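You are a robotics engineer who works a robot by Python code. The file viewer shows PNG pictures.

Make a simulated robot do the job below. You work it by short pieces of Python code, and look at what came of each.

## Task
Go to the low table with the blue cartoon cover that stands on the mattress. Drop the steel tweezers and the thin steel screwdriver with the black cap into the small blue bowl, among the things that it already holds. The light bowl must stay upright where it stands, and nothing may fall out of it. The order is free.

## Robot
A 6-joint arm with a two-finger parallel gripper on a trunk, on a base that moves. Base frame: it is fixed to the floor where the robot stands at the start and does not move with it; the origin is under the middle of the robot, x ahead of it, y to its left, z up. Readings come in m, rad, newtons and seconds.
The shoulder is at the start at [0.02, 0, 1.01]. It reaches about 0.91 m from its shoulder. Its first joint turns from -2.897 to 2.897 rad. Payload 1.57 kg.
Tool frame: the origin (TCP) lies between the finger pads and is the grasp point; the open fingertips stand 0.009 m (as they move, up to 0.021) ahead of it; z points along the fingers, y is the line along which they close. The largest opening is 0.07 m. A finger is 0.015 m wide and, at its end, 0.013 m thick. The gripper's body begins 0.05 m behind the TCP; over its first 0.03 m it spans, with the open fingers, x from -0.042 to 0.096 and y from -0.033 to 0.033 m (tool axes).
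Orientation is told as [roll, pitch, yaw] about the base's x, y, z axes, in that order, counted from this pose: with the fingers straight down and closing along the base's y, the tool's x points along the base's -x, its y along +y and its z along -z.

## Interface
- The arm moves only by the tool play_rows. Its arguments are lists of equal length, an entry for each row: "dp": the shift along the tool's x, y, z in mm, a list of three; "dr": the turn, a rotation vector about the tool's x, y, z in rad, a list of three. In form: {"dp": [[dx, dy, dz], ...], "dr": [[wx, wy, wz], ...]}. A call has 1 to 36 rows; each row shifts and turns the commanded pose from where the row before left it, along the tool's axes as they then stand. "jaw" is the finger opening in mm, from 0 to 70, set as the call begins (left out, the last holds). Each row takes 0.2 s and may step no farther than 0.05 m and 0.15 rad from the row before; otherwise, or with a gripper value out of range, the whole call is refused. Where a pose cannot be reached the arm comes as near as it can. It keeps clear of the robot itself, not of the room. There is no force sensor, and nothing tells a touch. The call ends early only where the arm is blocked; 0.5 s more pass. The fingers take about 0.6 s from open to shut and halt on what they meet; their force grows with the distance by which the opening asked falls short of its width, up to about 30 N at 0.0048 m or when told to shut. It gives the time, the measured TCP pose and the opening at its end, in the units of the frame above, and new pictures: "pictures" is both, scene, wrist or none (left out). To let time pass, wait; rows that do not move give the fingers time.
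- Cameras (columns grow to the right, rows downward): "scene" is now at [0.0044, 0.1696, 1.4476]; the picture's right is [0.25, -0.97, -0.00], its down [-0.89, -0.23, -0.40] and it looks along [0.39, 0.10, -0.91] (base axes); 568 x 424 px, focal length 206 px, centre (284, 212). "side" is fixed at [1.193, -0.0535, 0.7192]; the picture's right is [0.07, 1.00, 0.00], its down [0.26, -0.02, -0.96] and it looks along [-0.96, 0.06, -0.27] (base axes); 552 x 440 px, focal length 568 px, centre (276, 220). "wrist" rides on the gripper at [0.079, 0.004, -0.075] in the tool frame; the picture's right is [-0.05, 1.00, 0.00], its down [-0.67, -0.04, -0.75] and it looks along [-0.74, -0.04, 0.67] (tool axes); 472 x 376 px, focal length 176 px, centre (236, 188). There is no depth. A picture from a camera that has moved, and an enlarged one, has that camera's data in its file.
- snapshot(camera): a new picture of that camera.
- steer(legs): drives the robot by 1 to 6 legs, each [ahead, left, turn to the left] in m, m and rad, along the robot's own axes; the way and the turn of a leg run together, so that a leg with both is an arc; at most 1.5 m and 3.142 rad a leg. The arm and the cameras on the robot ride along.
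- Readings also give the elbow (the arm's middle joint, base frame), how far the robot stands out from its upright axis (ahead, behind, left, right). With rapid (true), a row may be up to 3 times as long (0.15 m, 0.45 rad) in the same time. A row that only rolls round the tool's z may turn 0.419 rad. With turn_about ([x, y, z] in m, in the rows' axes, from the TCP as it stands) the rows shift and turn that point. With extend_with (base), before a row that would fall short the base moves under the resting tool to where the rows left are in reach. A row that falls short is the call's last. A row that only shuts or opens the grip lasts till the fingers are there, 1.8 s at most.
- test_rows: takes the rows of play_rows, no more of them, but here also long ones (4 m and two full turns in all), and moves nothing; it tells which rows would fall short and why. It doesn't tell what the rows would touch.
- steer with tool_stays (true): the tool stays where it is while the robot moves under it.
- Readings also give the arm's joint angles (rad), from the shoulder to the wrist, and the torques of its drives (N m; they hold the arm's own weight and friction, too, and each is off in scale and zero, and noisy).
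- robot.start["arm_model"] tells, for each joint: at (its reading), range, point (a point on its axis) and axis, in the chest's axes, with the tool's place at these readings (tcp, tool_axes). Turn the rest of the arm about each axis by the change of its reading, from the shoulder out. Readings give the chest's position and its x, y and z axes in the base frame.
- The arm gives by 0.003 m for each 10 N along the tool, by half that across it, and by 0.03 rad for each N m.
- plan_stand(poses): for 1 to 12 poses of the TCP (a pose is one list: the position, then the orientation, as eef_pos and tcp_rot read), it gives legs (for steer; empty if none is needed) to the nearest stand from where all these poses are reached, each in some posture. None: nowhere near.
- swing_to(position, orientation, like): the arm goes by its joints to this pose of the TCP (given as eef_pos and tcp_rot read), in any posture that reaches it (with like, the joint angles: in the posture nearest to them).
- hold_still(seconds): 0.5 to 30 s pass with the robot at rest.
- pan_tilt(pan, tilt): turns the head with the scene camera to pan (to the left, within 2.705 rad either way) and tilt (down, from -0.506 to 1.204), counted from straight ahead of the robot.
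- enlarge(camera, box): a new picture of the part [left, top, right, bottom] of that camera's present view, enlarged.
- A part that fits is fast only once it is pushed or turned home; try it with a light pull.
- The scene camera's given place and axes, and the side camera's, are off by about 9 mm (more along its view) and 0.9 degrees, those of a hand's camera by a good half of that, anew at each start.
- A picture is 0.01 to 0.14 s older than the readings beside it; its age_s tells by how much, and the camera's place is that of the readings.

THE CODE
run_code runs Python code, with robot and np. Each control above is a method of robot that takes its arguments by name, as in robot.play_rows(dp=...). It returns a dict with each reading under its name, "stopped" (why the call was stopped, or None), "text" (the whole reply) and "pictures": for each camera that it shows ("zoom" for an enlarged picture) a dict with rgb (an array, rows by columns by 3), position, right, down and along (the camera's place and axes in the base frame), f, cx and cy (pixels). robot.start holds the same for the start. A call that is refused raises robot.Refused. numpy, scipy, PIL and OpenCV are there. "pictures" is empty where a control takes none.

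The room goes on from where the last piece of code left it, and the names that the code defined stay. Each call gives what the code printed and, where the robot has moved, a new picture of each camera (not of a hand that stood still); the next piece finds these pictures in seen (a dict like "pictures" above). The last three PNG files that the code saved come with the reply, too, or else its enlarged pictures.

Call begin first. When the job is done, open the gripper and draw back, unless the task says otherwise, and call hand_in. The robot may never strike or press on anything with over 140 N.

Request:
begin()

```text
The code runs in /workdir/runs/start0.
time: 0.0
eef_pos: [0.4101, -0.1836, 0.6524]
tcp_rot: [-0.001, 0.002, -0.001]
finger_gap: 0.0694
joint angles: [0.442, 0.958, 0.0, 1.974, 0.0, 0.209, -0.442]
joint torques: [0.78, -18.9, 2.61, -2.19, -0.09, -0.27, 0.06]
elbow: [0.3073, -0.136, 1.1848]
robot x, y, heading: [0.0004, -0.0003, -0.002]
stands out: [0.465, 0.369, 0.315, 0.318]
chest position: [0.0016, -0.0008, 1.0101]
chest axes: [[1.0, 0.0, -0.0014], [0.0, 1.0, 0.0002], [0.0014, -0.0002, 1.0]]
head pan, tilt: [0.251, 1.154]
at 0 s; pictures: scene, wrist, side
```

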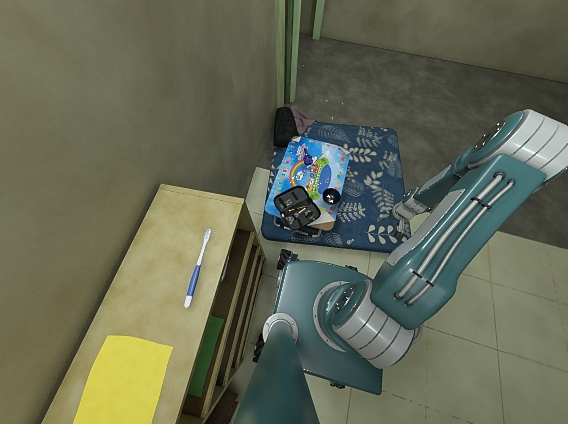

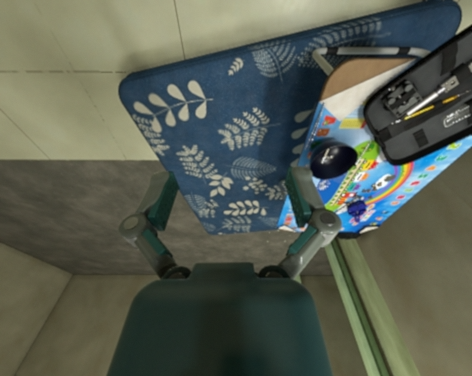

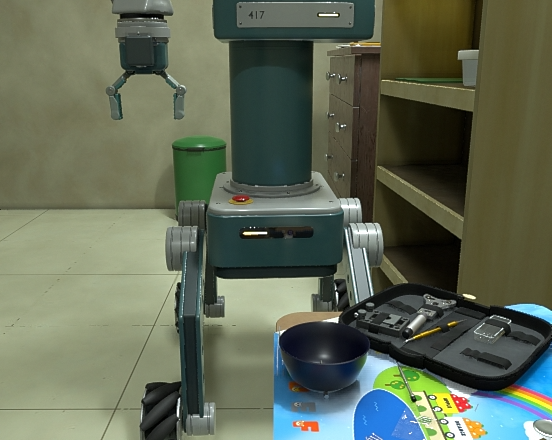

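```python
print(robot.start.keys())
print(robot.start["arm_model"])
r=robot.enlarge(camera="scene", box=[260,130,360,240])
r=robot.enlarge(camera="side", box=[270,270,552,440])
r=robot.enlarge(camera="wrist", box=[290,20,472,240])
print(r['text'])
```

```text
dict_keys(['stopped', 'text', 'time', 'eef_pos', 'tcp_rot', 'finger_gap', 'joint angles', 'joint torques', 'elbow', 'robot x, y, heading', 'stands out', 'chest position', 'chest axes', 'head pan, tilt', 'pictures', 'arm_model'])
{'at': [0.44139, 0.95853, 0.0, 1.97327, 0.00035, 0.20926, -0.44192], 'range': [[-2.86234, 2.86234], [-1.46608, 2.05949], [0.0, 0.0], [0.03491, 2.56563], [-2.86234, 2.86234], [-2.00713, 2.00713], [-3.00197, 3.00197]], 'point': [[0.0188, 0.0002, -0.1664], [0.0186, 0.0002, 0.0011], [0.0989, -0.0378, 0.0637], [0.3061, -0.1357, 0.1786], [0.3614, -0.1618, 0.0746], [0.4075, -0.1835, -0.1633], [0.4077, -0.1835, -0.2333]], 'axis': [[0.0014, -0.0002, -1.0], [0.4273, 0.9041, 0.0004], [0.0, 0.0, 0.0], [0.4273, 0.9041, 0.0004], [0.1896, -0.0892, -0.9778], [0.4276, 0.904, 0.0005], [0.0018, -0.0003, -1.0]], 'slides': [False, False, False, False, False, False, False], 'tcp': [0.4079, -0.1836, -0.3544], 'tool_axes': [[-1.0, -0.0001, -0.0018], [-0.0001, 1.0, -0.0003], [0.0018, -0.0003, -1.0]]}
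1.71 times; it has an f, cx and cy of its own
at 0 s; pictures: 002_zoom.png, 003_zoom.png, 004_zoom.png
```

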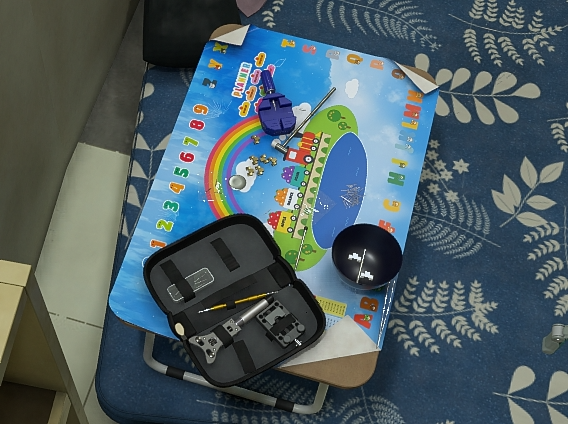

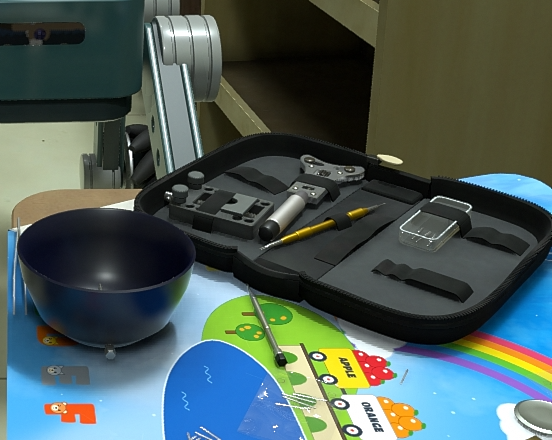

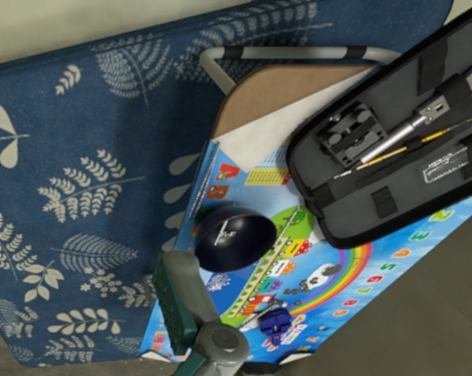

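```python
r1=robot.enlarge(camera="scene", box=[295,170,355,230])
r2=robot.enlarge(camera="side", box=[262,305,382,405])
r3=robot.enlarge(camera="side", box=[360,345,460,425])
for r in (r1,r2,r3):
    z=r['pictures']['zoom']; print({k:v for k,v in z.items() if k!='rgb'}, z['rgb'].shape)
```

```text
{'position': array([0.0044, 0.1696, 1.4476]), 'right': array([ 2.492e-01, -9.684e-01, -5.000e-04]), 'down': array([-0.8861, -0.2278, -0.4036]), 'along': array([ 0.3908,  0.1011, -0.9149]), 'f': 1459.1, 'cx': -5.7, 'cy': 296.8, 'age_s': 0.028} (424, 568, 3)
{'position': array([ 1.193 , -0.0535,  0.7192]), 'right': array([0.0672, 0.9977, 0.    ]), 'down': array([ 0.2648, -0.0178, -0.9641]), 'along': array([-0.962 ,  0.0648, -0.2654]), 'f': 2497.1, 'cx': 73.6, 'cy': -374.0, 'age_s': 0.03} (440, 552, 3)
{'position': array([ 1.193 , -0.0535,  0.7192]), 'right': array([0.0672, 0.9977, 0.    ]), 'down': array([ 0.2648, -0.0178, -0.9641]), 'along': array([-0.962 ,  0.0648, -0.2654]), 'f': 3121.4, 'cx': -461.0, 'cy': -687.5, 'age_s': 0.03} (440, 552, 3)
at 0 s; pictures: 005_zoom.png, 006_zoom.png, 007_zoom.png
```

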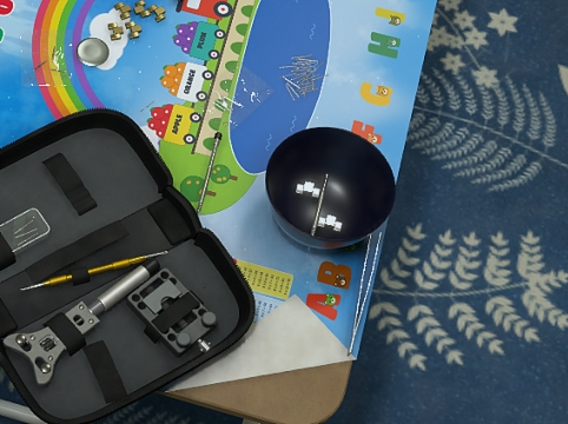

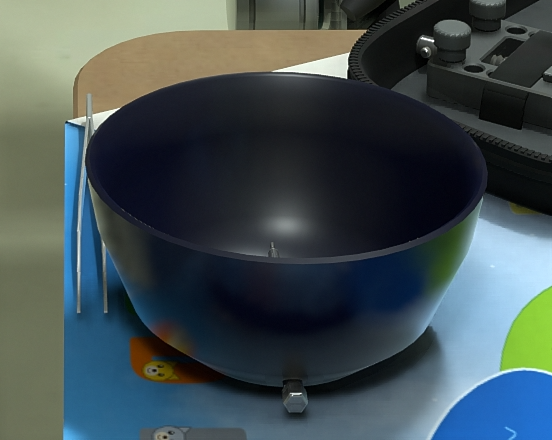

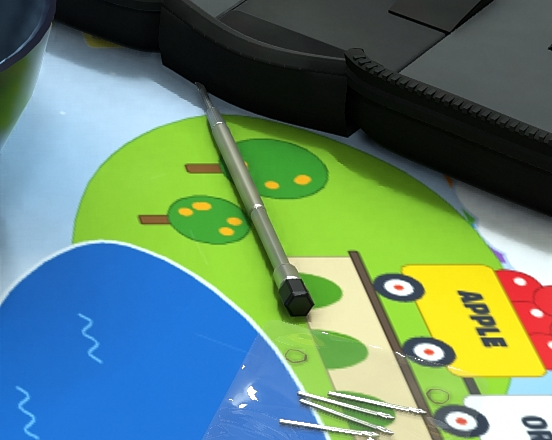

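```python
from scipy.spatial.transform import Rotation as Rot
import PIL.Image as Image, cv2
def ray(c,u,v):
    d=np.array(c['along'])+np.array(c['right'])*(u-c['cx'])/c['f']+np.array(c['down'])*(v-c['cy'])/c['f']
    return np.array(c['position']), d/np.linalg.norm(d)
def tri(*rays):
    A=np.zeros((3,3));b=np.zeros(3)
    for p,d in rays:
        M=np.eye(3)-np.outer(d,d);A+=M;b+=M@p
    x=np.linalg.solve(A,b)
    return x,[float(np.linalg.norm((np.eye(3)-np.outer(d,d))@(x-p))) for p,d in rays]
def onz(c,u,v,z):
    p,d=ray(c,u,v);return p+d*(z-p[2])/d[2]
def proj(c,x):
    d=np.array(x)-c['position'];k=d@c['along']
    return np.array([c['cx']+c['f']*(d@c['right'])/k,c['cy']+c['f']*(d@c['down'])/k])
np.set_printoptions(precision=4,suppress=True)
s=r1['pictures']['zoom'];a=r2['pictures']['zoom'];b=r3['pictures']['zoom']
print('cap',tri(ray(s,218,135),ray(b,297,298)))
print('tip',tri(ray(s,198,215),ray(b,200,85)))
print('tw end',tri(ray(s,350,355),ray(a,89,96)))
print('tw tip',tri(ray(s,382,232),ray(a,79,312)))
print('bowl',tri(ray(s,331,183),ray(a,286,165)))
```

```text
cap (array([0.6585, 0.138 , 0.3657]), [0.004339887419428702, 0.004339887419428688])
tip (array([0.5783, 0.1399, 0.3679]), [0.003998153198285866, 0.003998153198285908])
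tw end (array([0.4851, 0.0011, 0.3719]), [0.0020888571454404144, 0.0020888571454404066])
tw tip (array([ 0.6024, -0.0094,  0.3665]), [0.0029017284381717273, 0.0029017284381717863])
bowl (array([0.6104, 0.044 , 0.412 ]), [0.003004742402804784, 0.0030047424028047795])
at 0 s; pictures: none, as the robot has not moved
```

```python
sc=robot.start['pictures']['scene']
for uv in [(265,240),(300,244),(390,253)]:
    print(uv,onz(sc,*uv,0.0),onz(sc,*uv,0.1))
r=robot.enlarge(camera="scene", box=[240,200,420,330])
for p in ([0.53,0.0,0.367],[0.62,0.14,0.367],[0.61,0.044,0.42],[0.65,0.044,0.42]):
    print(p,robot.plan_stand(poses=[p+[0,0,0]])['text'])
```

```text
(265, 240) [0.3743 0.4075 0.    ] [0.3487 0.391  0.1   ]
(300, 244) [0.4084 0.1559 0.    ] [0.3805 0.1569 0.1   ]
(390, 253) [ 0.503  -0.4721  0.    ] [ 0.4685 -0.4278  0.1   ]
[0.53, 0.0, 0.367] legs: [[0.075, -0.075, 0.0], [0.0, 0.0, 0.262]]
[0.62, 0.14, 0.367] legs: None
[0.61, 0.044, 0.42] legs: [[0.075, -0.075, 0.0], [0.0, 0.0, 0.262]]
[0.65, 0.044, 0.42] legs: None
at 0 s; pictures: scene, wrist, side, 008_zoom.png
```

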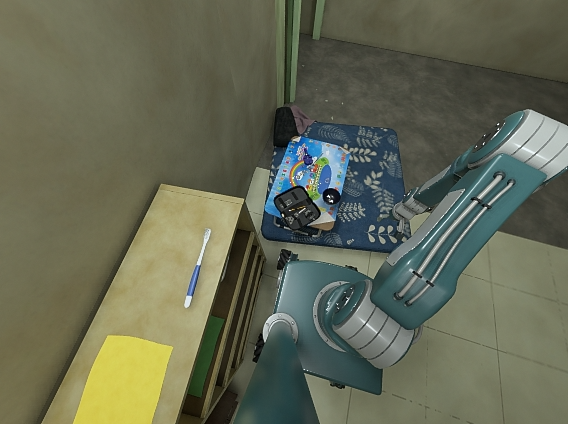

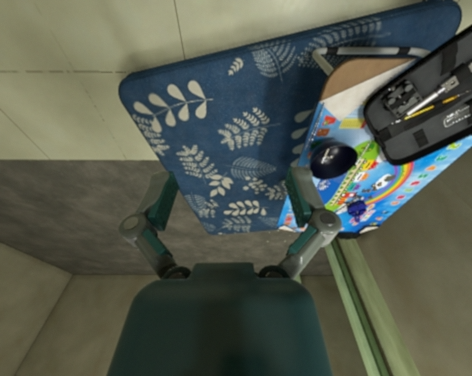

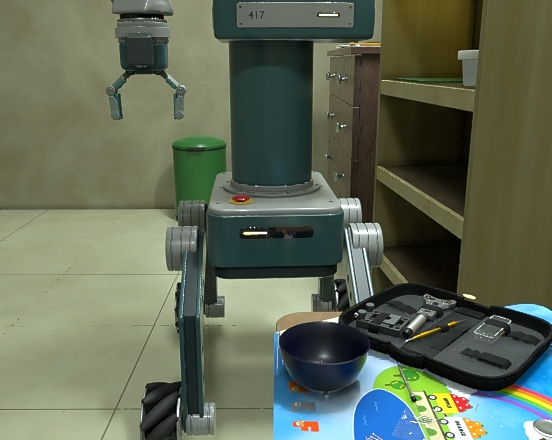

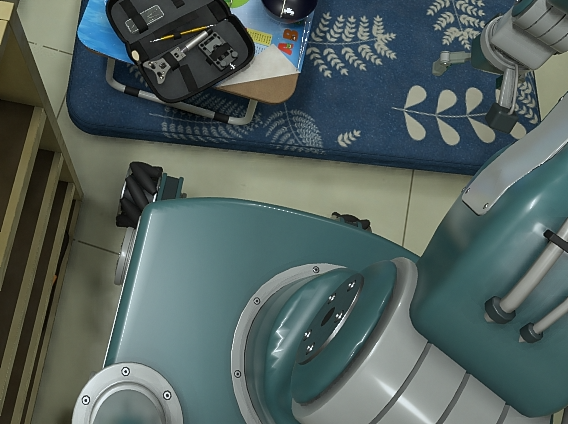

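```python
z=r['pictures']['zoom']
for uv in [(100,136),(200,146),(300,155),(400,167),(480,175)]:
    print(uv,onz(z,*uv,0.0),onz(z,*uv,0.05))
for uv in [(132,163),(150,163),(345,213),(365,220)]:
    print('wheel',uv,onz(z,*uv,0.08),onz(z,*uv,0.1))
w=robot.start['pictures']['wrist']
for uv in [(135,69),(280,35),(420,0)]:
    print('wrist',uv,onz(w,*uv,0.0),onz(w,*uv,0.05),onz(w,*uv,0.1))
r=robot.enlarge(camera="scene", box=[255,215,335,285])
r=robot.enlarge(camera="side", box=[110,300,290,440])
```

```text
(100, 136) [0.3798 0.3587 0.    ] [0.3669 0.3522 0.05  ]
(200, 146) [0.4139 0.1322 0.    ] [0.3998 0.1335 0.05  ]
(300, 155) [ 0.4499 -0.091   0.    ] [ 0.4345 -0.082   0.05  ]
(400, 167) [ 0.4785 -0.3124  0.    ] [ 0.4621 -0.2957  0.05  ]
(480, 175) [ 0.5048 -0.4869  0.    ] [ 0.4875 -0.4642  0.05  ]
wheel (132, 163) [0.3192 0.2663 0.08  ] [0.3146 0.2649 0.1   ]
wheel (150, 163) [0.3287 0.2293 0.08  ] [0.324  0.2284 0.1   ]
wheel (345, 213) [ 0.3276 -0.1849  0.08  ] [ 0.3229 -0.1797  0.1   ]
wheel (365, 220) [ 0.3238 -0.2264  0.08  ] [ 0.3191 -0.2206  0.1   ]
wrist (135, 69) [ 0.4939 -0.5452  0.    ] [ 0.4828 -0.5201  0.05  ] [ 0.4716 -0.495   0.1   ]
wrist (280, 35) [ 0.4294 -0.0461  0.    ] [ 0.4227 -0.0553  0.05  ] [ 0.416  -0.0644  0.1   ]
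wrist (420, 0) [0.3749 0.3391 0.    ] [0.3719 0.3035 0.05  ] [0.3689 0.2678 0.1   ]
at 0 s; pictures: 014_zoom.png, 015_zoom.png
```

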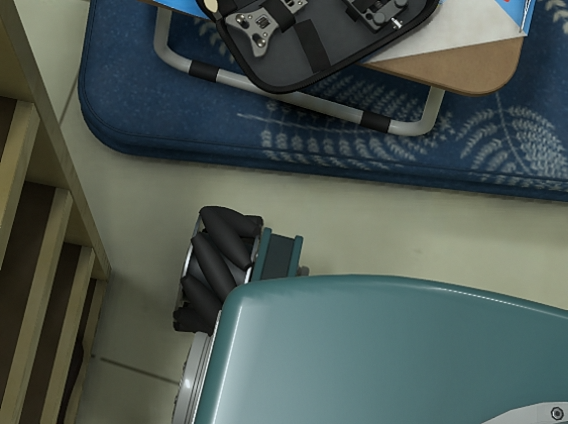

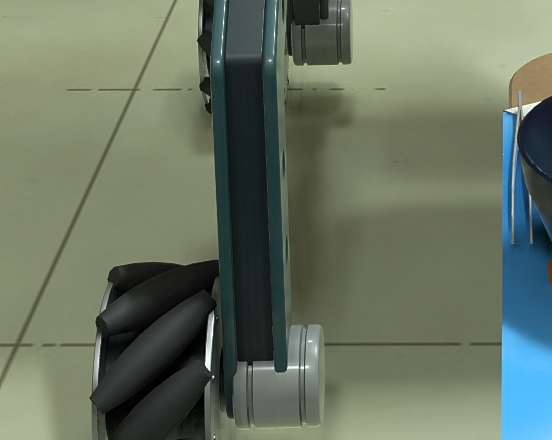

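```python
z=robot.enlarge(camera="scene", box=[255,215,335,285])['pictures']['zoom']
print(onz(z,108,280,0),onz(z,75,420,0), onz(z,200,207,0.08), onz(z,175,325,0.12))
r=robot.steer(legs=[[0.0,-0.02,0.0],[0,0,0.147],[0.045,0,0]])
print(r['text'])
r=robot.enlarge(camera="scene", box=[260,190,440,320])
```

```text
[0.2302 0.3579 0.    ] [0.0756 0.3499 0.    ] [0.3198 0.2715 0.08  ] [0.1846 0.262  0.12  ]
time: 2.2
eef_pos: [0.4784, -0.1365, 0.6509]
tcp_rot: [0.003, 0.001, 0.149]
finger_gap: 0.0694
joint angles: [0.442, 0.958, 0.0, 1.972, 0.0, 0.211, -0.442]
joint torques: [-0.02, -19.5, 2.42, -1.93, 0.02, -0.21, 0.01]
elbow: [0.3663, -0.1015, 1.1857]
robot x, y, heading: [0.0449, -0.0163, 0.15]
stands out: [0.465, 0.376, 0.325, 0.329]
chest position: [0.0476, -0.0172, 1.009]
chest axes: [[0.989, 0.1479, -0.0014], [-0.1479, 0.989, 0.0029], [0.0018, -0.0026, 1.0]]
head pan, tilt: [0.251, 1.154]
at 2 s; pictures: scene, wrist, side, 016_zoom.png, 018_zoom.png
```

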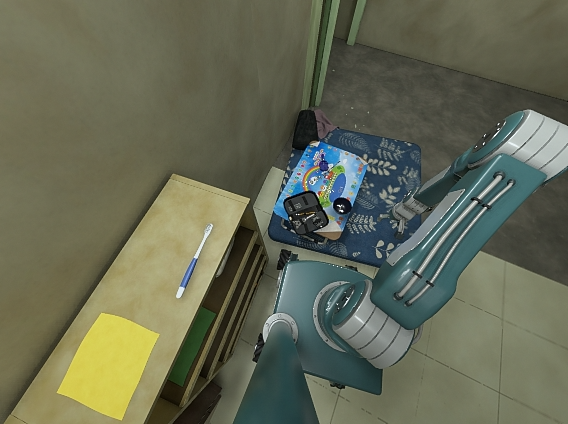

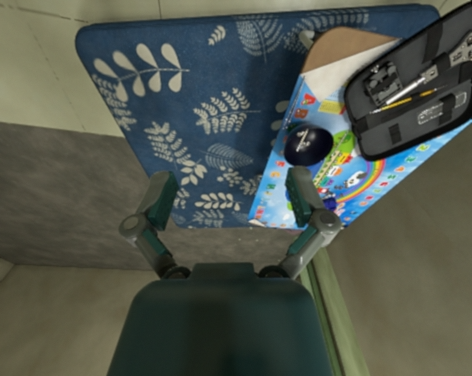

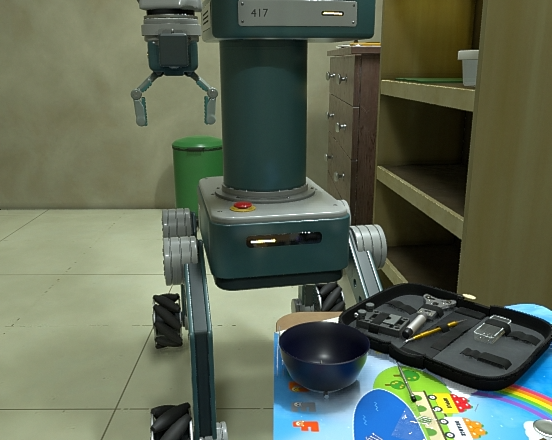

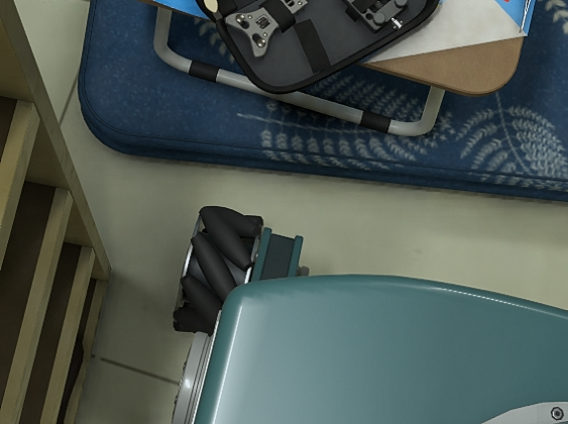

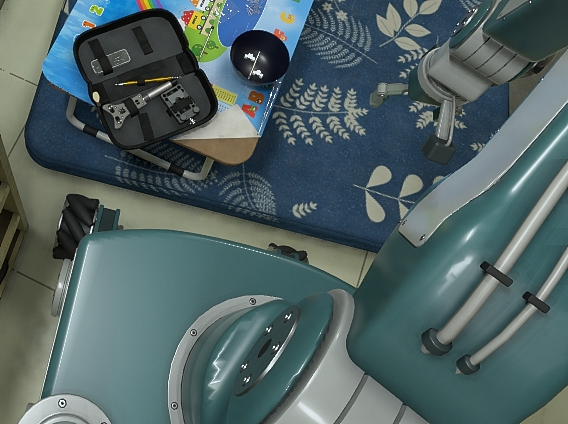

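```python
z=r['pictures']['zoom']
print([onz(z,*uv,0.0) for uv in [(60,175),(200,209),(350,247)]], onz(z,70,194,0.08), onz(z,290,246,0.08))
R0=np.diag([-1.,1,-1])
def RofRPY(rpy): return Rot.from_euler('xyz',rpy).as_matrix()@R0
def RPYofR(R): return Rot.from_matrix(R@R0.T).as_euler('xyz')
last=r
def state():
    global last
    last=robot.hold_still(seconds=0.5)
    return np.array(last['eef_pos']),RofRPY(last['tcp_rot'])
def rows_to(p0,Ra,p1,Rb,step=0.02,astep=0.08,nmin=1):
    rv=Rot.from_matrix(Ra.T@Rb).as_rotvec()
    n=max(nmin,int(np.ceil(np.linalg.norm(p1-p0)/step)),int(np.ceil(np.linalg.norm(rv)/astep)))
    dp=[];dr=[];R=Ra.copy()
    for i in range(n):
        dp.append((R.T@((p1-p0)/n)*1000).tolist());dr.append((rv/n).tolist())
        R=R@Rot.from_rotvec(rv/n).as_matrix()
    return dp,dr
def test(p1,rpy):
    p0,Ra=np.array(last['eef_pos']),RofRPY(last['tcp_rot'])
    dp,dr=rows_to(p0,Ra,np.array(p1,float),RofRPY(rpy),step=0.03,astep=0.12)
    return robot.test_rows(dp=dp,dr=dr)['text']
def go(p1,rpy,step=0.02,astep=0.08,jaw=None,pictures=None,nmin=1):
    global last
    p0,Ra=np.array(last['eef_pos']),RofRPY(last['tcp_rot'])
    Rb=RofRPY(rpy) if np.ndim(rpy)==1 else rpy
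    dp,dr=rows_to(p0,Ra,np.array(p1,float),Rb,step,astep,nmin)
    while dp:
        kw=dict(dp=dp[:36],dr=dr[:36])
        if jaw is not None: kw['jaw']=jaw
        if pictures and len(dp)<=36: kw['pictures']=pictures
        last=robot.play_rows(**kw)
        dp=dp[36:];dr=dr[36:]
        if last['stopped']: print('STOPPED',last['stopped']);break
    print('at',np.array(last['eef_pos']),np.array(last['tcp_rot']),'gap',last['finger_gap'],'q',last['joint angles'])
    return last
state()
print(test([0.62,0.139,0.375],[0,0,0]))
print(test([0.62,0.139,0.375],[0,-0.15,0]))
print(test([0.53,0.0,0.375],[0,0,0]))
print(test([0.61,0.044,0.42],[0,0,0]))
```

```text
[array([0.3726, 0.3404, 0.    ]), array([0.4226, 0.022 , 0.    ]), array([ 0.4706, -0.3048,  0.    ])] [0.3237 0.2938 0.08  ] [ 0.4    -0.1656  0.08  ]
every row is in reach
every row is in reach
every row is in reach
every row is in reach
at 3 s; pictures: scene, wrist, side
```

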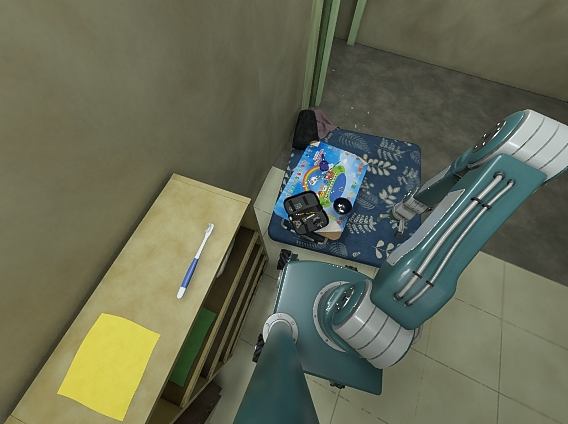

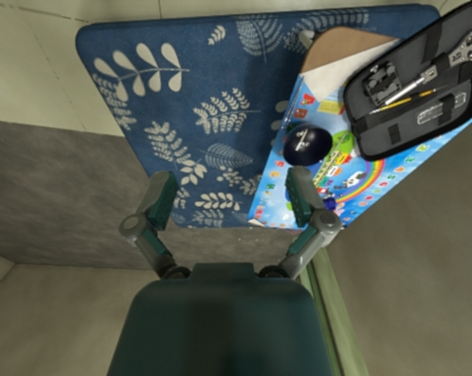

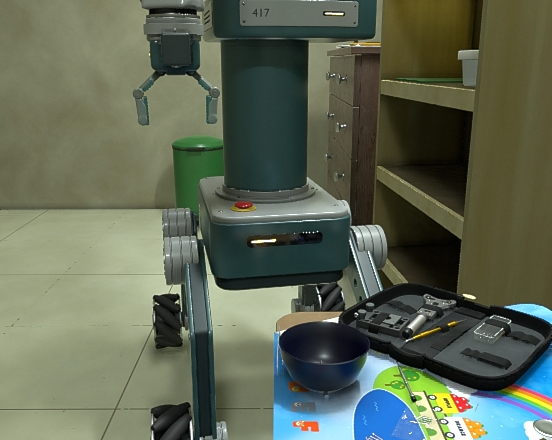

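```python
go([0.56,0.03,0.56],[0,0,0],step=0.03)
go([0.56,0.03,0.48],[0,0,0],step=0.02)
state()
W1=robot.snapshot(camera='wrist')['pictures']['wrist']
Z1=robot.enlarge(camera='wrist',box=[170,20,390,200])['pictures']['zoom']
print({k:v for k,v in Z1.items() if k!='rgb'})
```

```text
at [0.5609 0.0303 0.5631] [-0.001  0.     0.002] gap 0.0694 q [0.063, 1.253, 0.0, 1.593, -0.005, 0.295, 0.089]
at [0.5605 0.0289 0.4788] [-0.001  0.002  0.002] gap 0.0694 q [0.066, 1.477, 0.0, 1.393, -0.005, 0.271, 0.086]
{'position': array([0.4821, 0.033 , 0.554 ]), 'right': array([ 0.0517,  0.9987, -0.0024]), 'down': array([ 0.6673, -0.0327,  0.7441]), 'along': array([ 0.743 , -0.04  , -0.6681]), 'f': 367.9, 'cx': 144.1, 'cy': 350.9, 'age_s': 0.032}
at 7 s; pictures: scene, wrist, side, 030_zoom.png
```

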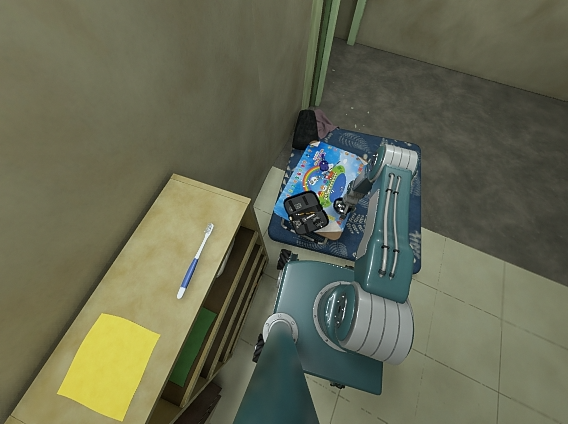

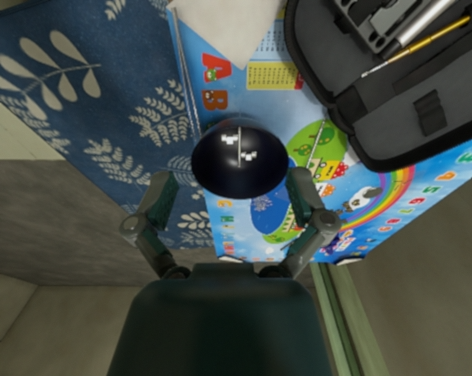

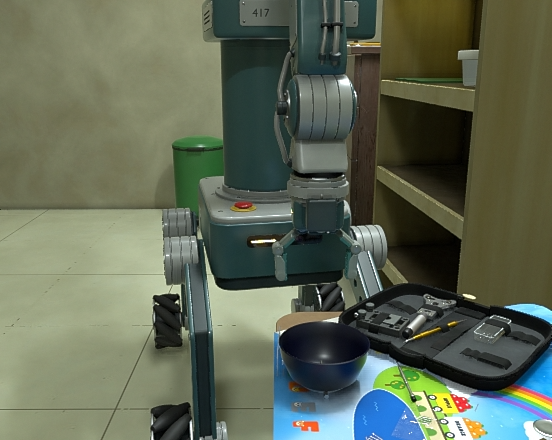

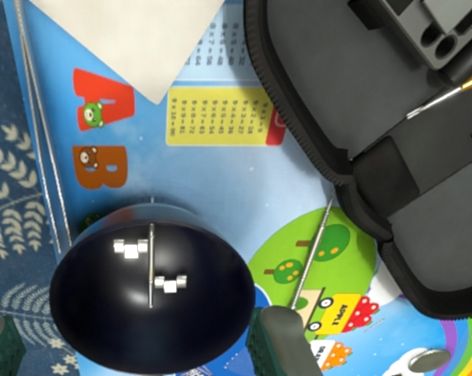

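```python
Z2=robot.enlarge(camera='wrist',box=[185,105,295,205])['pictures']['zoom']
Z3=robot.enlarge(camera='wrist',box=[140,0,260,150])['pictures']['zoom']
Z4=robot.enlarge(camera='wrist',box=[270,100,360,180])['pictures']['zoom']
```

```text
at 7 s; pictures: 032_zoom.png, 033_zoom.png, 034_zoom.png
```

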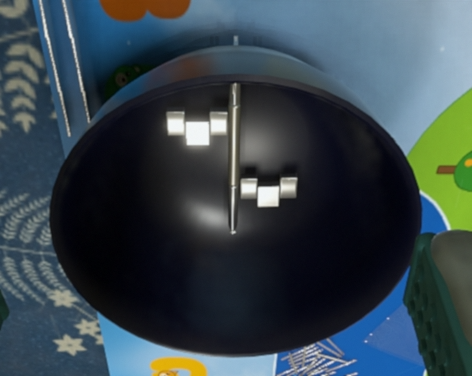

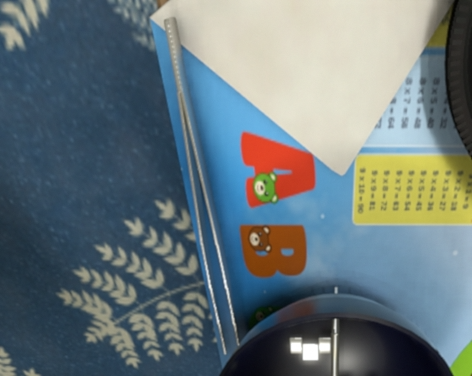

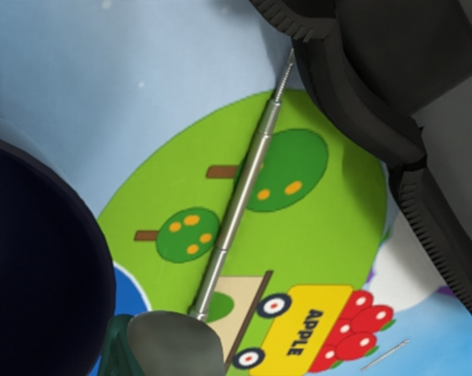

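```python
views=[]
def grab():
    state()
    p=np.array(last['eef_pos']);R=RofRPY(last['tcp_rot'])
    w=robot.snapshot(camera='wrist')['pictures']['wrist']
    z=robot.enlarge(camera='wrist',box=[118,0,354,188])['pictures']['zoom']
    views.append(dict(p=p,R=R,w=w,z=z))
grab()
for p,rpy in [([0.56,0.10,0.48],[0,0,0]),([0.60,0.07,0.49],[0,0,0.7]),([0.58,0.03,0.49],[0,0,-0.7]),([0.56,0.05,0.50],[0,0.3,0]),([0.52,0.0,0.44],[0,0,0])]:
    print(test(p,rpy))
    go(p,rpy);grab()
im=np.vstack([np.hstack([views[i]['z']['rgb'] for i in range(j,j+3)]) for j in (0,3)])
Image.fromarray(im).save('v.png')
```

```text
every row is in reach
at [0.5601 0.1022 0.4816] [-0.005 -0.006  0.004] gap 0.0694 q [-0.079, 1.478, 0.0, 1.365, -0.012, 0.293, 0.237]
every row is in reach
at [0.6019 0.0701 0.4882] [ 0.002 -0.001  0.698] gap 0.0694 q [-0.002, 1.504, 0.0, 1.229, 0.01, 0.405, -0.559]
every row is in reach
at [0.5779 0.0294 0.4908] [ 0.001  0.005 -0.704] gap 0.0694 q [0.07, 1.461, 0.0, 1.356, 0.017, 0.326, 0.766]
every row is in reach
at [0.5614 0.0506 0.4987] [-0.003  0.294  0.002] gap 0.0694 q [0.037, 1.52, 0.0, 1.171, 0.045, 0.744, 0.073]
every row is in reach
at [0.5199 0.0013 0.4422] [ 0.003  0.003 -0.005] gap 0.0694 q [0.12, 1.539, 0.0, 1.454, 0.019, 0.148, 0.012]
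at 21 s; pictures: scene, wrist, side, v.png
```

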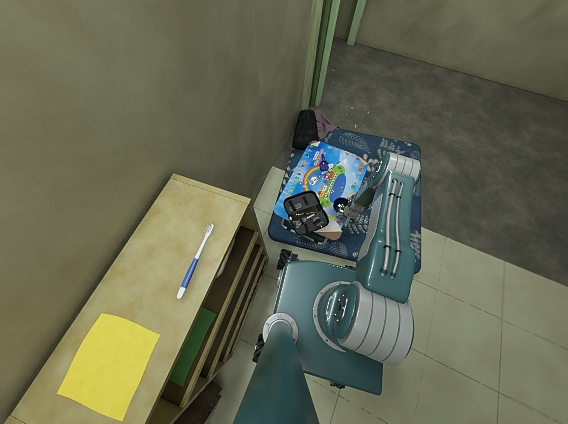

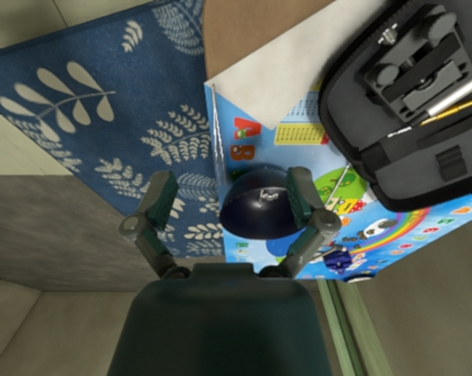

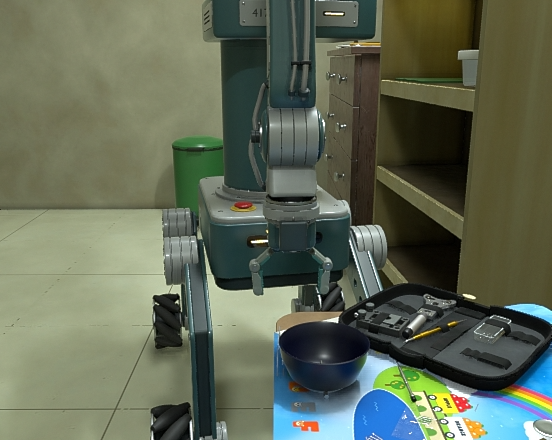

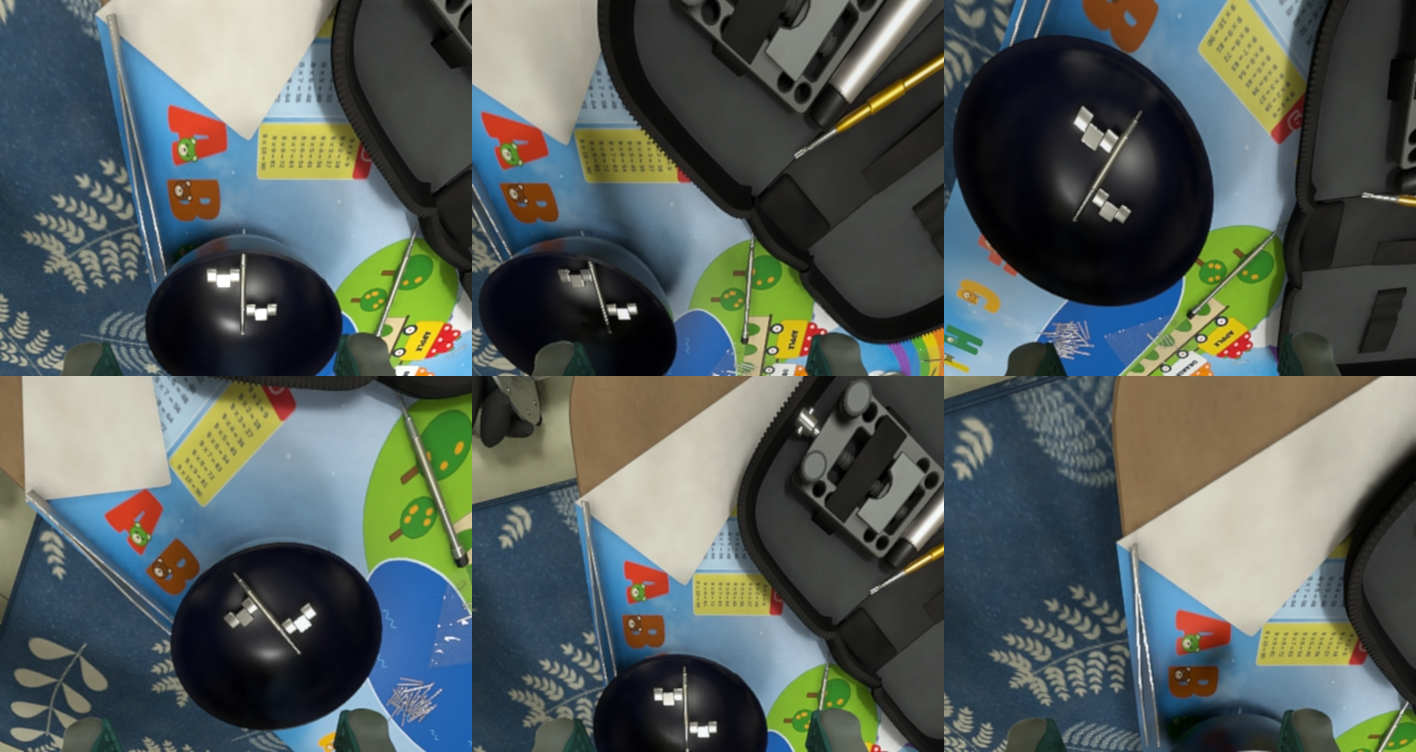

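```python
from scipy.optimize import least_squares
def camT(v,key='z'):
    c=v[key];Rc=np.array([c['right'],c['down'],c['along']]).T
    return v['R'].T@(c['position']-v['p']), v['R'].T@Rc
Ts=[camT(v) for v in views]
t0=np.mean([t[0] for t in Ts],0);Rc0=Rot.from_matrix([t[1] for t in Ts]).mean().as_matrix()
print(t0,np.std([t[0] for t in Ts],0),Rc0)
def rect(c,z,x0=0.44,x1=0.72,y0=-0.05,y1=0.2,res=0.0003):
    xs=np.arange(x0,x1,res);ys=np.arange(y0,y1,res)
    Y,X=np.meshgrid(ys,xs)
    d=np.stack([X,Y,np.full_like(X,z)],-1)-c['position']
    k=d@c['along'];u=c['cx']+c['f']*(d@c['right'])/k;v=c['cy']+c['f']*(d@c['down'])/k
    u[k<=0]=-10
    return cv2.remap(c['rgb'],(u-0.5).astype('f4'),(v-0.5).astype('f4'),cv2.INTER_CUBIC),u,v
sift=cv2.SIFT_create(contrastThreshold=0.02)
F=[]
for v in views:
    im,u,vv=rect(v['z'],0.365)
    mask=cv2.erode(((u>2)&(u<470)&(vv>2)&(vv<374)).astype('u1'),np.ones((9,9)))
    kp,de=sift.detectAndCompute(cv2.cvtColor(im,cv2.COLOR_RGB2GRAY),mask)
    pts=np.array([k.pt for k in kp])
    W=np.c_[0.44+pts[:,1]*0.0003,-0.05+pts[:,0]*0.0003,np.full(len(pts),0.365)]
    uv=np.array([proj(v['z'],w) for w in W])
    F.append((W,uv,de,im))
M=[]
bf=cv2.BFMatcher()
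for i in range(6):
    for j in range(i+1,6):
        m=[a for a,b in bf.knnMatch(F[i][2],F[j][2],k=2) if a.distance<0.75*b.distance and np.linalg.norm(F[i][0][a.queryIdx]-F[j][0][a.trainIdx])<0.02]
        if len(m)<6: continue
        A=np.array([F[i][0][a.queryIdx][:2] for a in m]);B=np.array([F[j][0][a.trainIdx][:2] for a in m])
        H,inl=cv2.estimateAffine2D(A*1000,B*1000,ransacReprojThreshold=0.7)
        mm=[a for a,k in zip(m,inl.ravel()) if k]
        print(i,j,len(m),len(mm),(B-A)[inl.ravel()>0].mean(0))
        if len(mm)>=6: M+= [(i,j,F[i][1][a.queryIdx],F[j][1][a.trainIdx]) for a in mm]
Image.fromarray(np.vstack([np.hstack([F[i][3][::2,::2] for i in range(j,j+3)]) for j in (0,3)])).save('rect.png')
```

```text
[ 0.0787  0.0045 -0.0754] [0.0008 0.0007 0.0005] [[-0.0535 -0.6658 -0.7442]
 [ 0.9986 -0.036  -0.0396]
 [-0.0004 -0.7453  0.6667]]
0 1 151 117 [-0.0003  0.0002]
0 2 205 159 [0.0003 0.    ]
0 3 223 181 [-0.0022  0.0014]
0 4 189 139 [ 0.001  -0.0011]
0 5 195 140 [-0.0006 -0.0012]
1 2 108 80 [0.0006 0.0001]
1 3 99 75 [-0.0021  0.001 ]
1 4 129 66 [ 0.0011 -0.0015]
1 5 45 37 [-0.0006 -0.0017]
2 3 185 131 [-0.003   0.0009]
2 4 117 68 [ 0.0003 -0.0016]
2 5 93 66 [-0.0015 -0.0016]
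3 4 163 102 [ 0.0031 -0.0025]
3 5 142 102 [ 0.0014 -0.0026]
4 5 131 96 [-0.0017 -0.0001]
at 21 s; pictures: rect.png
```

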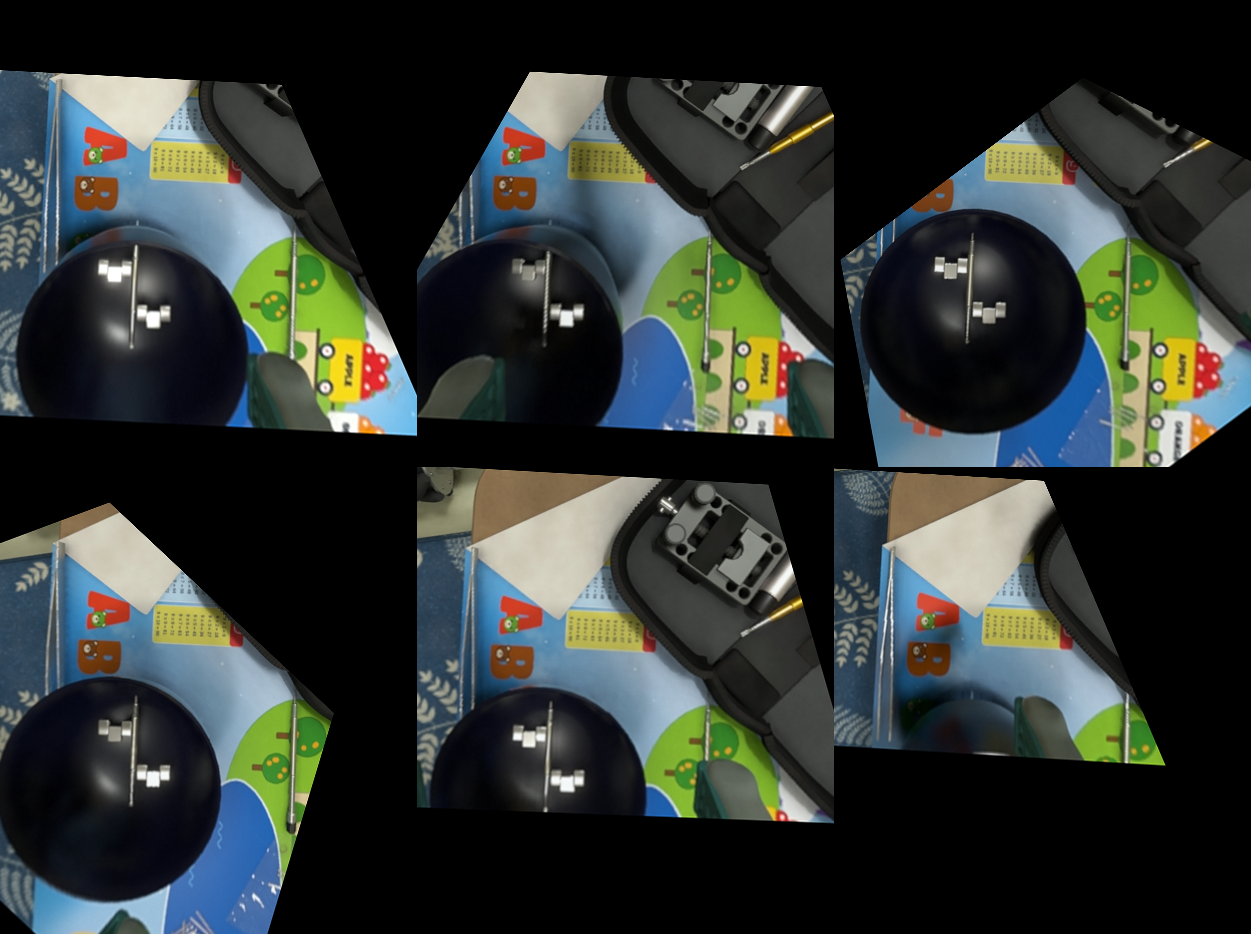

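```python
I=np.array([m[0] for m in M]);J=np.array([m[1] for m in M]);UA=np.array([m[2] for m in M]);UB=np.array([m[3] for m in M])
def cam_of(c,x,dx=None):
    Rc=np.array([c['right'],c['down'],c['along']]).T
    Rt=Rc@Rc0.T
    p=np.array(c['position'])+Rt@x[:3]
    Rn=Rc@Rot.from_rotvec(x[3:6]).as_matrix()
    if dx is not None:
        p=p+dx[:3];Rn=Rot.from_rotvec(dx[3:]).as_matrix()@Rn
    o=dict(c);o.update(position=p,right=Rn[:,0],down=Rn[:,1],along=Rn[:,2]);return o
def res(x):
    cams=[cam_of(v['z'],x,x[7+6*i:13+6*i]) for i,v in enumerate(views[:6])]
    def pl(idx,U):
        out=np.zeros((len(idx),2))
        for i,c in enumerate(cams):
            k=idx==i
            d=c['along']+np.outer((U[k,0]-c['cx'])/c['f'],c['right'])+np.outer((U[k,1]-c['cy'])/c['f'],c['down'])
            out[k]=(c['position']+d*((x[6]-c['position'][2])/d[:,2])[:,None])[:,:2]
        return out
    e=(pl(I,UA)-pl(J,UB)).ravel()/0.0006
    dx=x[7:].reshape(6,6)
    return np.r_[e,x[:3]/0.004,x[3:6]/0.008,(dx[:,:3]/0.0006).ravel(),(dx[:,3:]/0.002).ravel()]
x=np.zeros(43);x[6]=0.365
sol=least_squares(res,x,loss='soft_l1',x_scale=0.001)
X=sol.x;print(X[:7],np.sqrt(np.mean(res(X)[:2*len(M)]**2))*0.6);print(X[7:].reshape(6,6))
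print(np.sqrt(np.diag(np.linalg.inv(sol.jac.T@sol.jac)))[:7])
C=[cam_of(v['z'],X,X[7+6*i:13+6*i]) for i,v in enumerate(views[:6])]
# rough picks from the montage
print('tw end',tri(ray(C[0],112,16),ray(C[3],29,492-376),ray(C[4],586-472,502-376),ray(C[5],1134-944,545-376)))
print('sd tip',tri(ray(C[0],417,228),ray(C[1],752-472,232),ray(C[2],1275-944,232),ray(C[3],398,392-376)))
print('sd cap',tri(ray(C[1],746-472,342),ray(C[2],1190-944,315),ray(C[3],460,563-376)))
```

```text
[-0.0011  0.0031  0.003   0.0018 -0.0003 -0.0062  0.3623] 0.1391526058530301
[[ 0.0001 -0.     -0.0012 -0.0001  0.0002  0.0002]
 [-0.0005 -0.0005  0.     -0.0008  0.0008 -0.0001]
 [ 0.0001 -0.0001  0.0002 -0.0008 -0.0004 -0.    ]
 [ 0.0001 -0.0003  0.0001 -0.0011 -0.001  -0.0012]
 [-0.0002  0.0005  0.0001  0.0014  0.0015  0.0002]
 [ 0.0004  0.0006  0.0002  0.0005 -0.001   0.0007]]
[0.0009 0.0008 0.0026 0.002  0.0045 0.0042 0.0029]
tw end (array([ 0.4882, -0.0108,  0.3667]), [0.00031587265635504787, 0.00030841405219044307, 0.0002337171318787617, 0.0002520842539230951])
sd tip (array([0.5768, 0.1276, 0.3618]), [0.0012983933142454746, 0.0009488736938020168, 0.003612206947421752, 0.002966152110061428])
sd cap (array([0.6563, 0.1246, 0.3652]), [0.001370037581700916, 0.0004771901974794835, 0.0009495795393348772])
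at 21 s; pictures: none, as the robot has not moved
```

```python
go([0.54,0.0,0.46],[0,0,0])
FS={}
for j in (70,24,12,0):
    last=robot.play_rows(dp=[[0,0,0]]*5,dr=[[0,0,0]]*5,jaw=j)
    state()
    a=robot.enlarge(camera='side',box=[240,230,350,318])['pictures']['zoom']
    b=robot.enlarge(camera='wrist',box=[146,120,326,264])['pictures']['zoom']
    FS[j]=(a,b,np.array(last['eef_pos']),RofRPY(last['tcp_rot']),last['finger_gap'])
    print(j,last['eef_pos'],last['finger_gap'],proj(a,last['eef_pos']),proj(cam_of(b,X),last['eef_pos']),a['f'])
Image.fromarray(np.vstack([np.hstack([FS[j][0]['rgb'] for j in js]) for js in ((70,24),(12,0))])).save('fs.png')
Image.fromarray(np.vstack([np.hstack([FS[j][1]['rgb'] for j in js]) for js in ((70,24),(12,0))])).save('fw.png')
```

```text
at [ 0.5379 -0.0022  0.4586] [-0.009  0.003  0.006] gap 0.0694 q [0.124, 1.506, 0.0, 1.435, -0.031, 0.201, 0.051]
70 [0.5379, -0.0022, 0.4585] 0.0694 [209.9104 260.7661] [216.0658 164.9654] 2837.7
24 [0.5378, -0.0021, 0.4585] 0.0238 [210.2819 260.6065] [221.4885 167.2161] 2837.7
12 [0.5383, -0.0019, 0.459] 0.0115 [211.249  259.4449] [218.1966 169.0495] 2837.7
0 [0.5378, -0.002, 0.4585] 0.0 [210.6844 260.5965] [218.3948 169.2487] 2837.7
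at 30 s; pictures: scene, wrist, side, fs.png, fw.png
```

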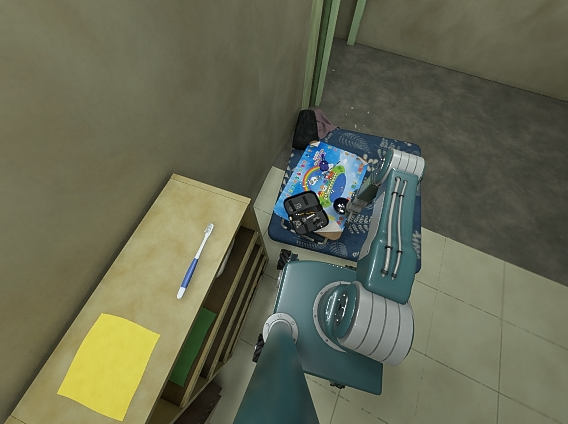

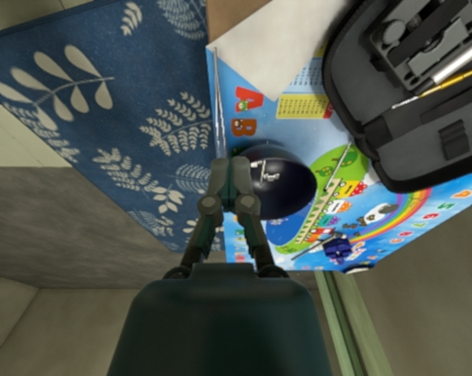

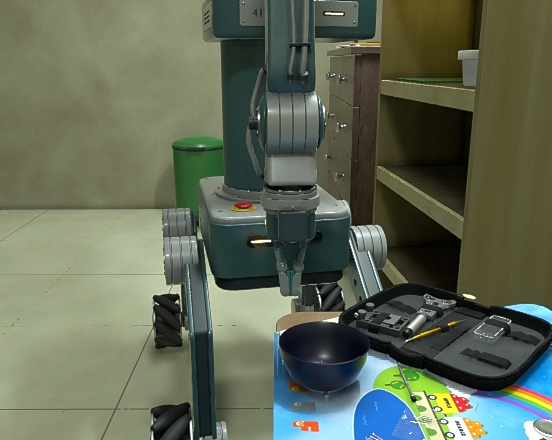

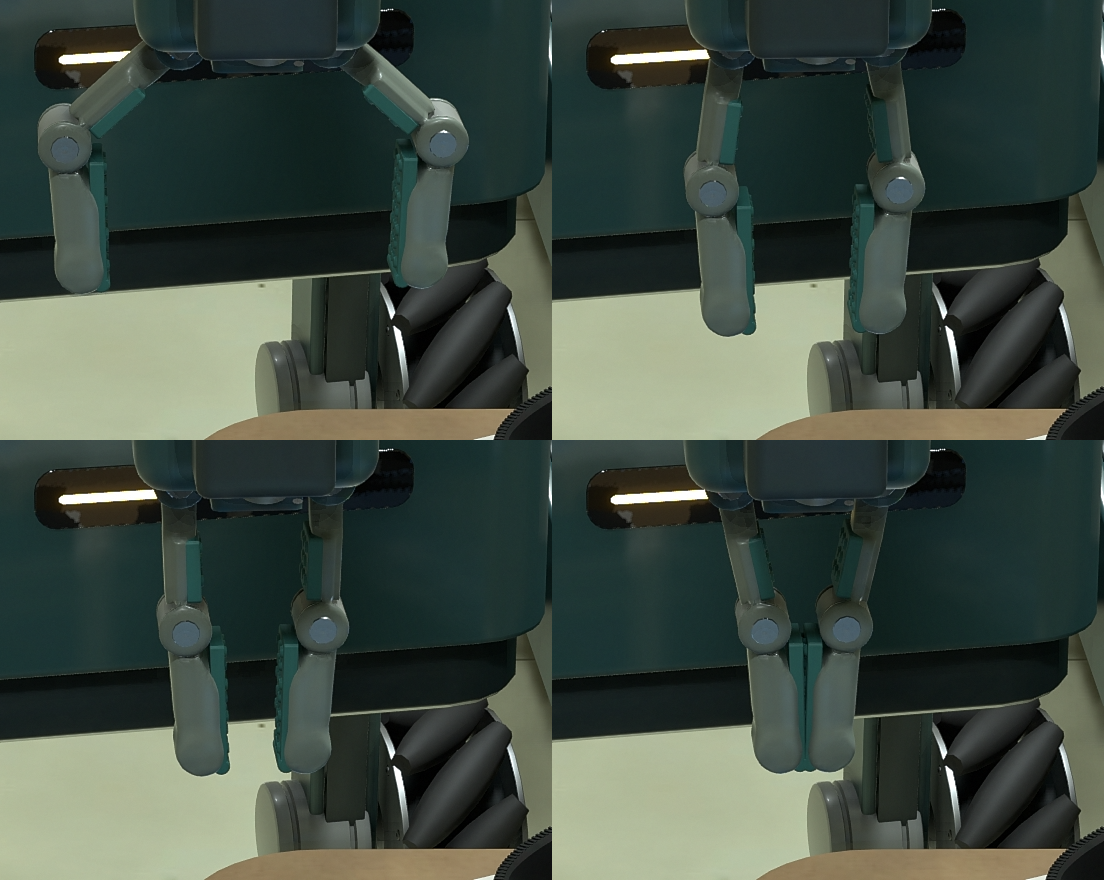

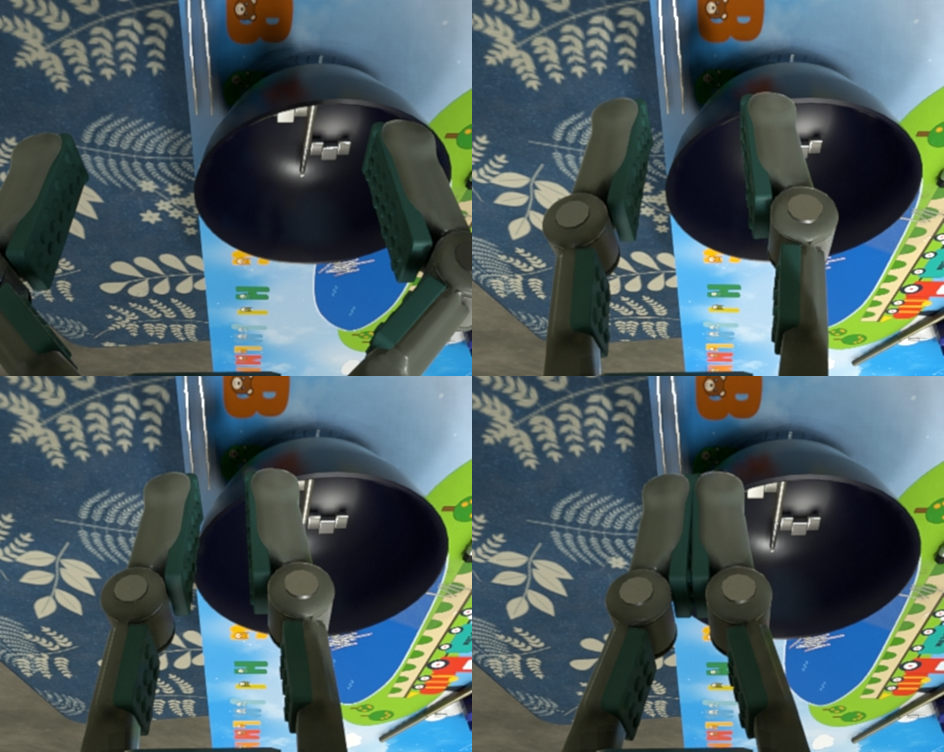

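```python
go([0.56,0.05,0.48],[0,0,0],jaw=18)
go([0.622,0.126,0.45],[0,0,0])
def fix(p,rpy,**k):
    state(); return go(p,rpy,**k)
def look(wb=[176,80,296,176],sb=None):
    state()
    global LW,LS,P,RR
    P=np.array(last['eef_pos']);RR=RofRPY(last['tcp_rot'])
    LW=cam_of(robot.enlarge(camera='wrist',box=wb)['pictures']['zoom'],X)
    if sb: LS=robot.enlarge(camera='side',box=sb)['pictures']['zoom']
    print('P',P,last['tcp_rot'],last['finger_gap'])
look(wb=[176,60,296,176],sb=[350,290,470,410])
```

```text
at [0.5603 0.0523 0.4786] [-0.003  0.001 -0.003] gap 0.0181 q [0.021, 1.477, 0.0, 1.386, 0.0, 0.279, 0.131]
at [0.6227 0.1246 0.4512] [-0.003  0.003 -0.003] gap 0.0181 q [-0.093, 1.684, 0.0, 0.913, 0.0, 0.545, 0.244]
P [0.6228 0.1245 0.4513] [-0.001, 0.001, -0.003] 0.0181
at 33 s; pictures: scene, wrist, side, 085_zoom.png, 086_zoom.png
```

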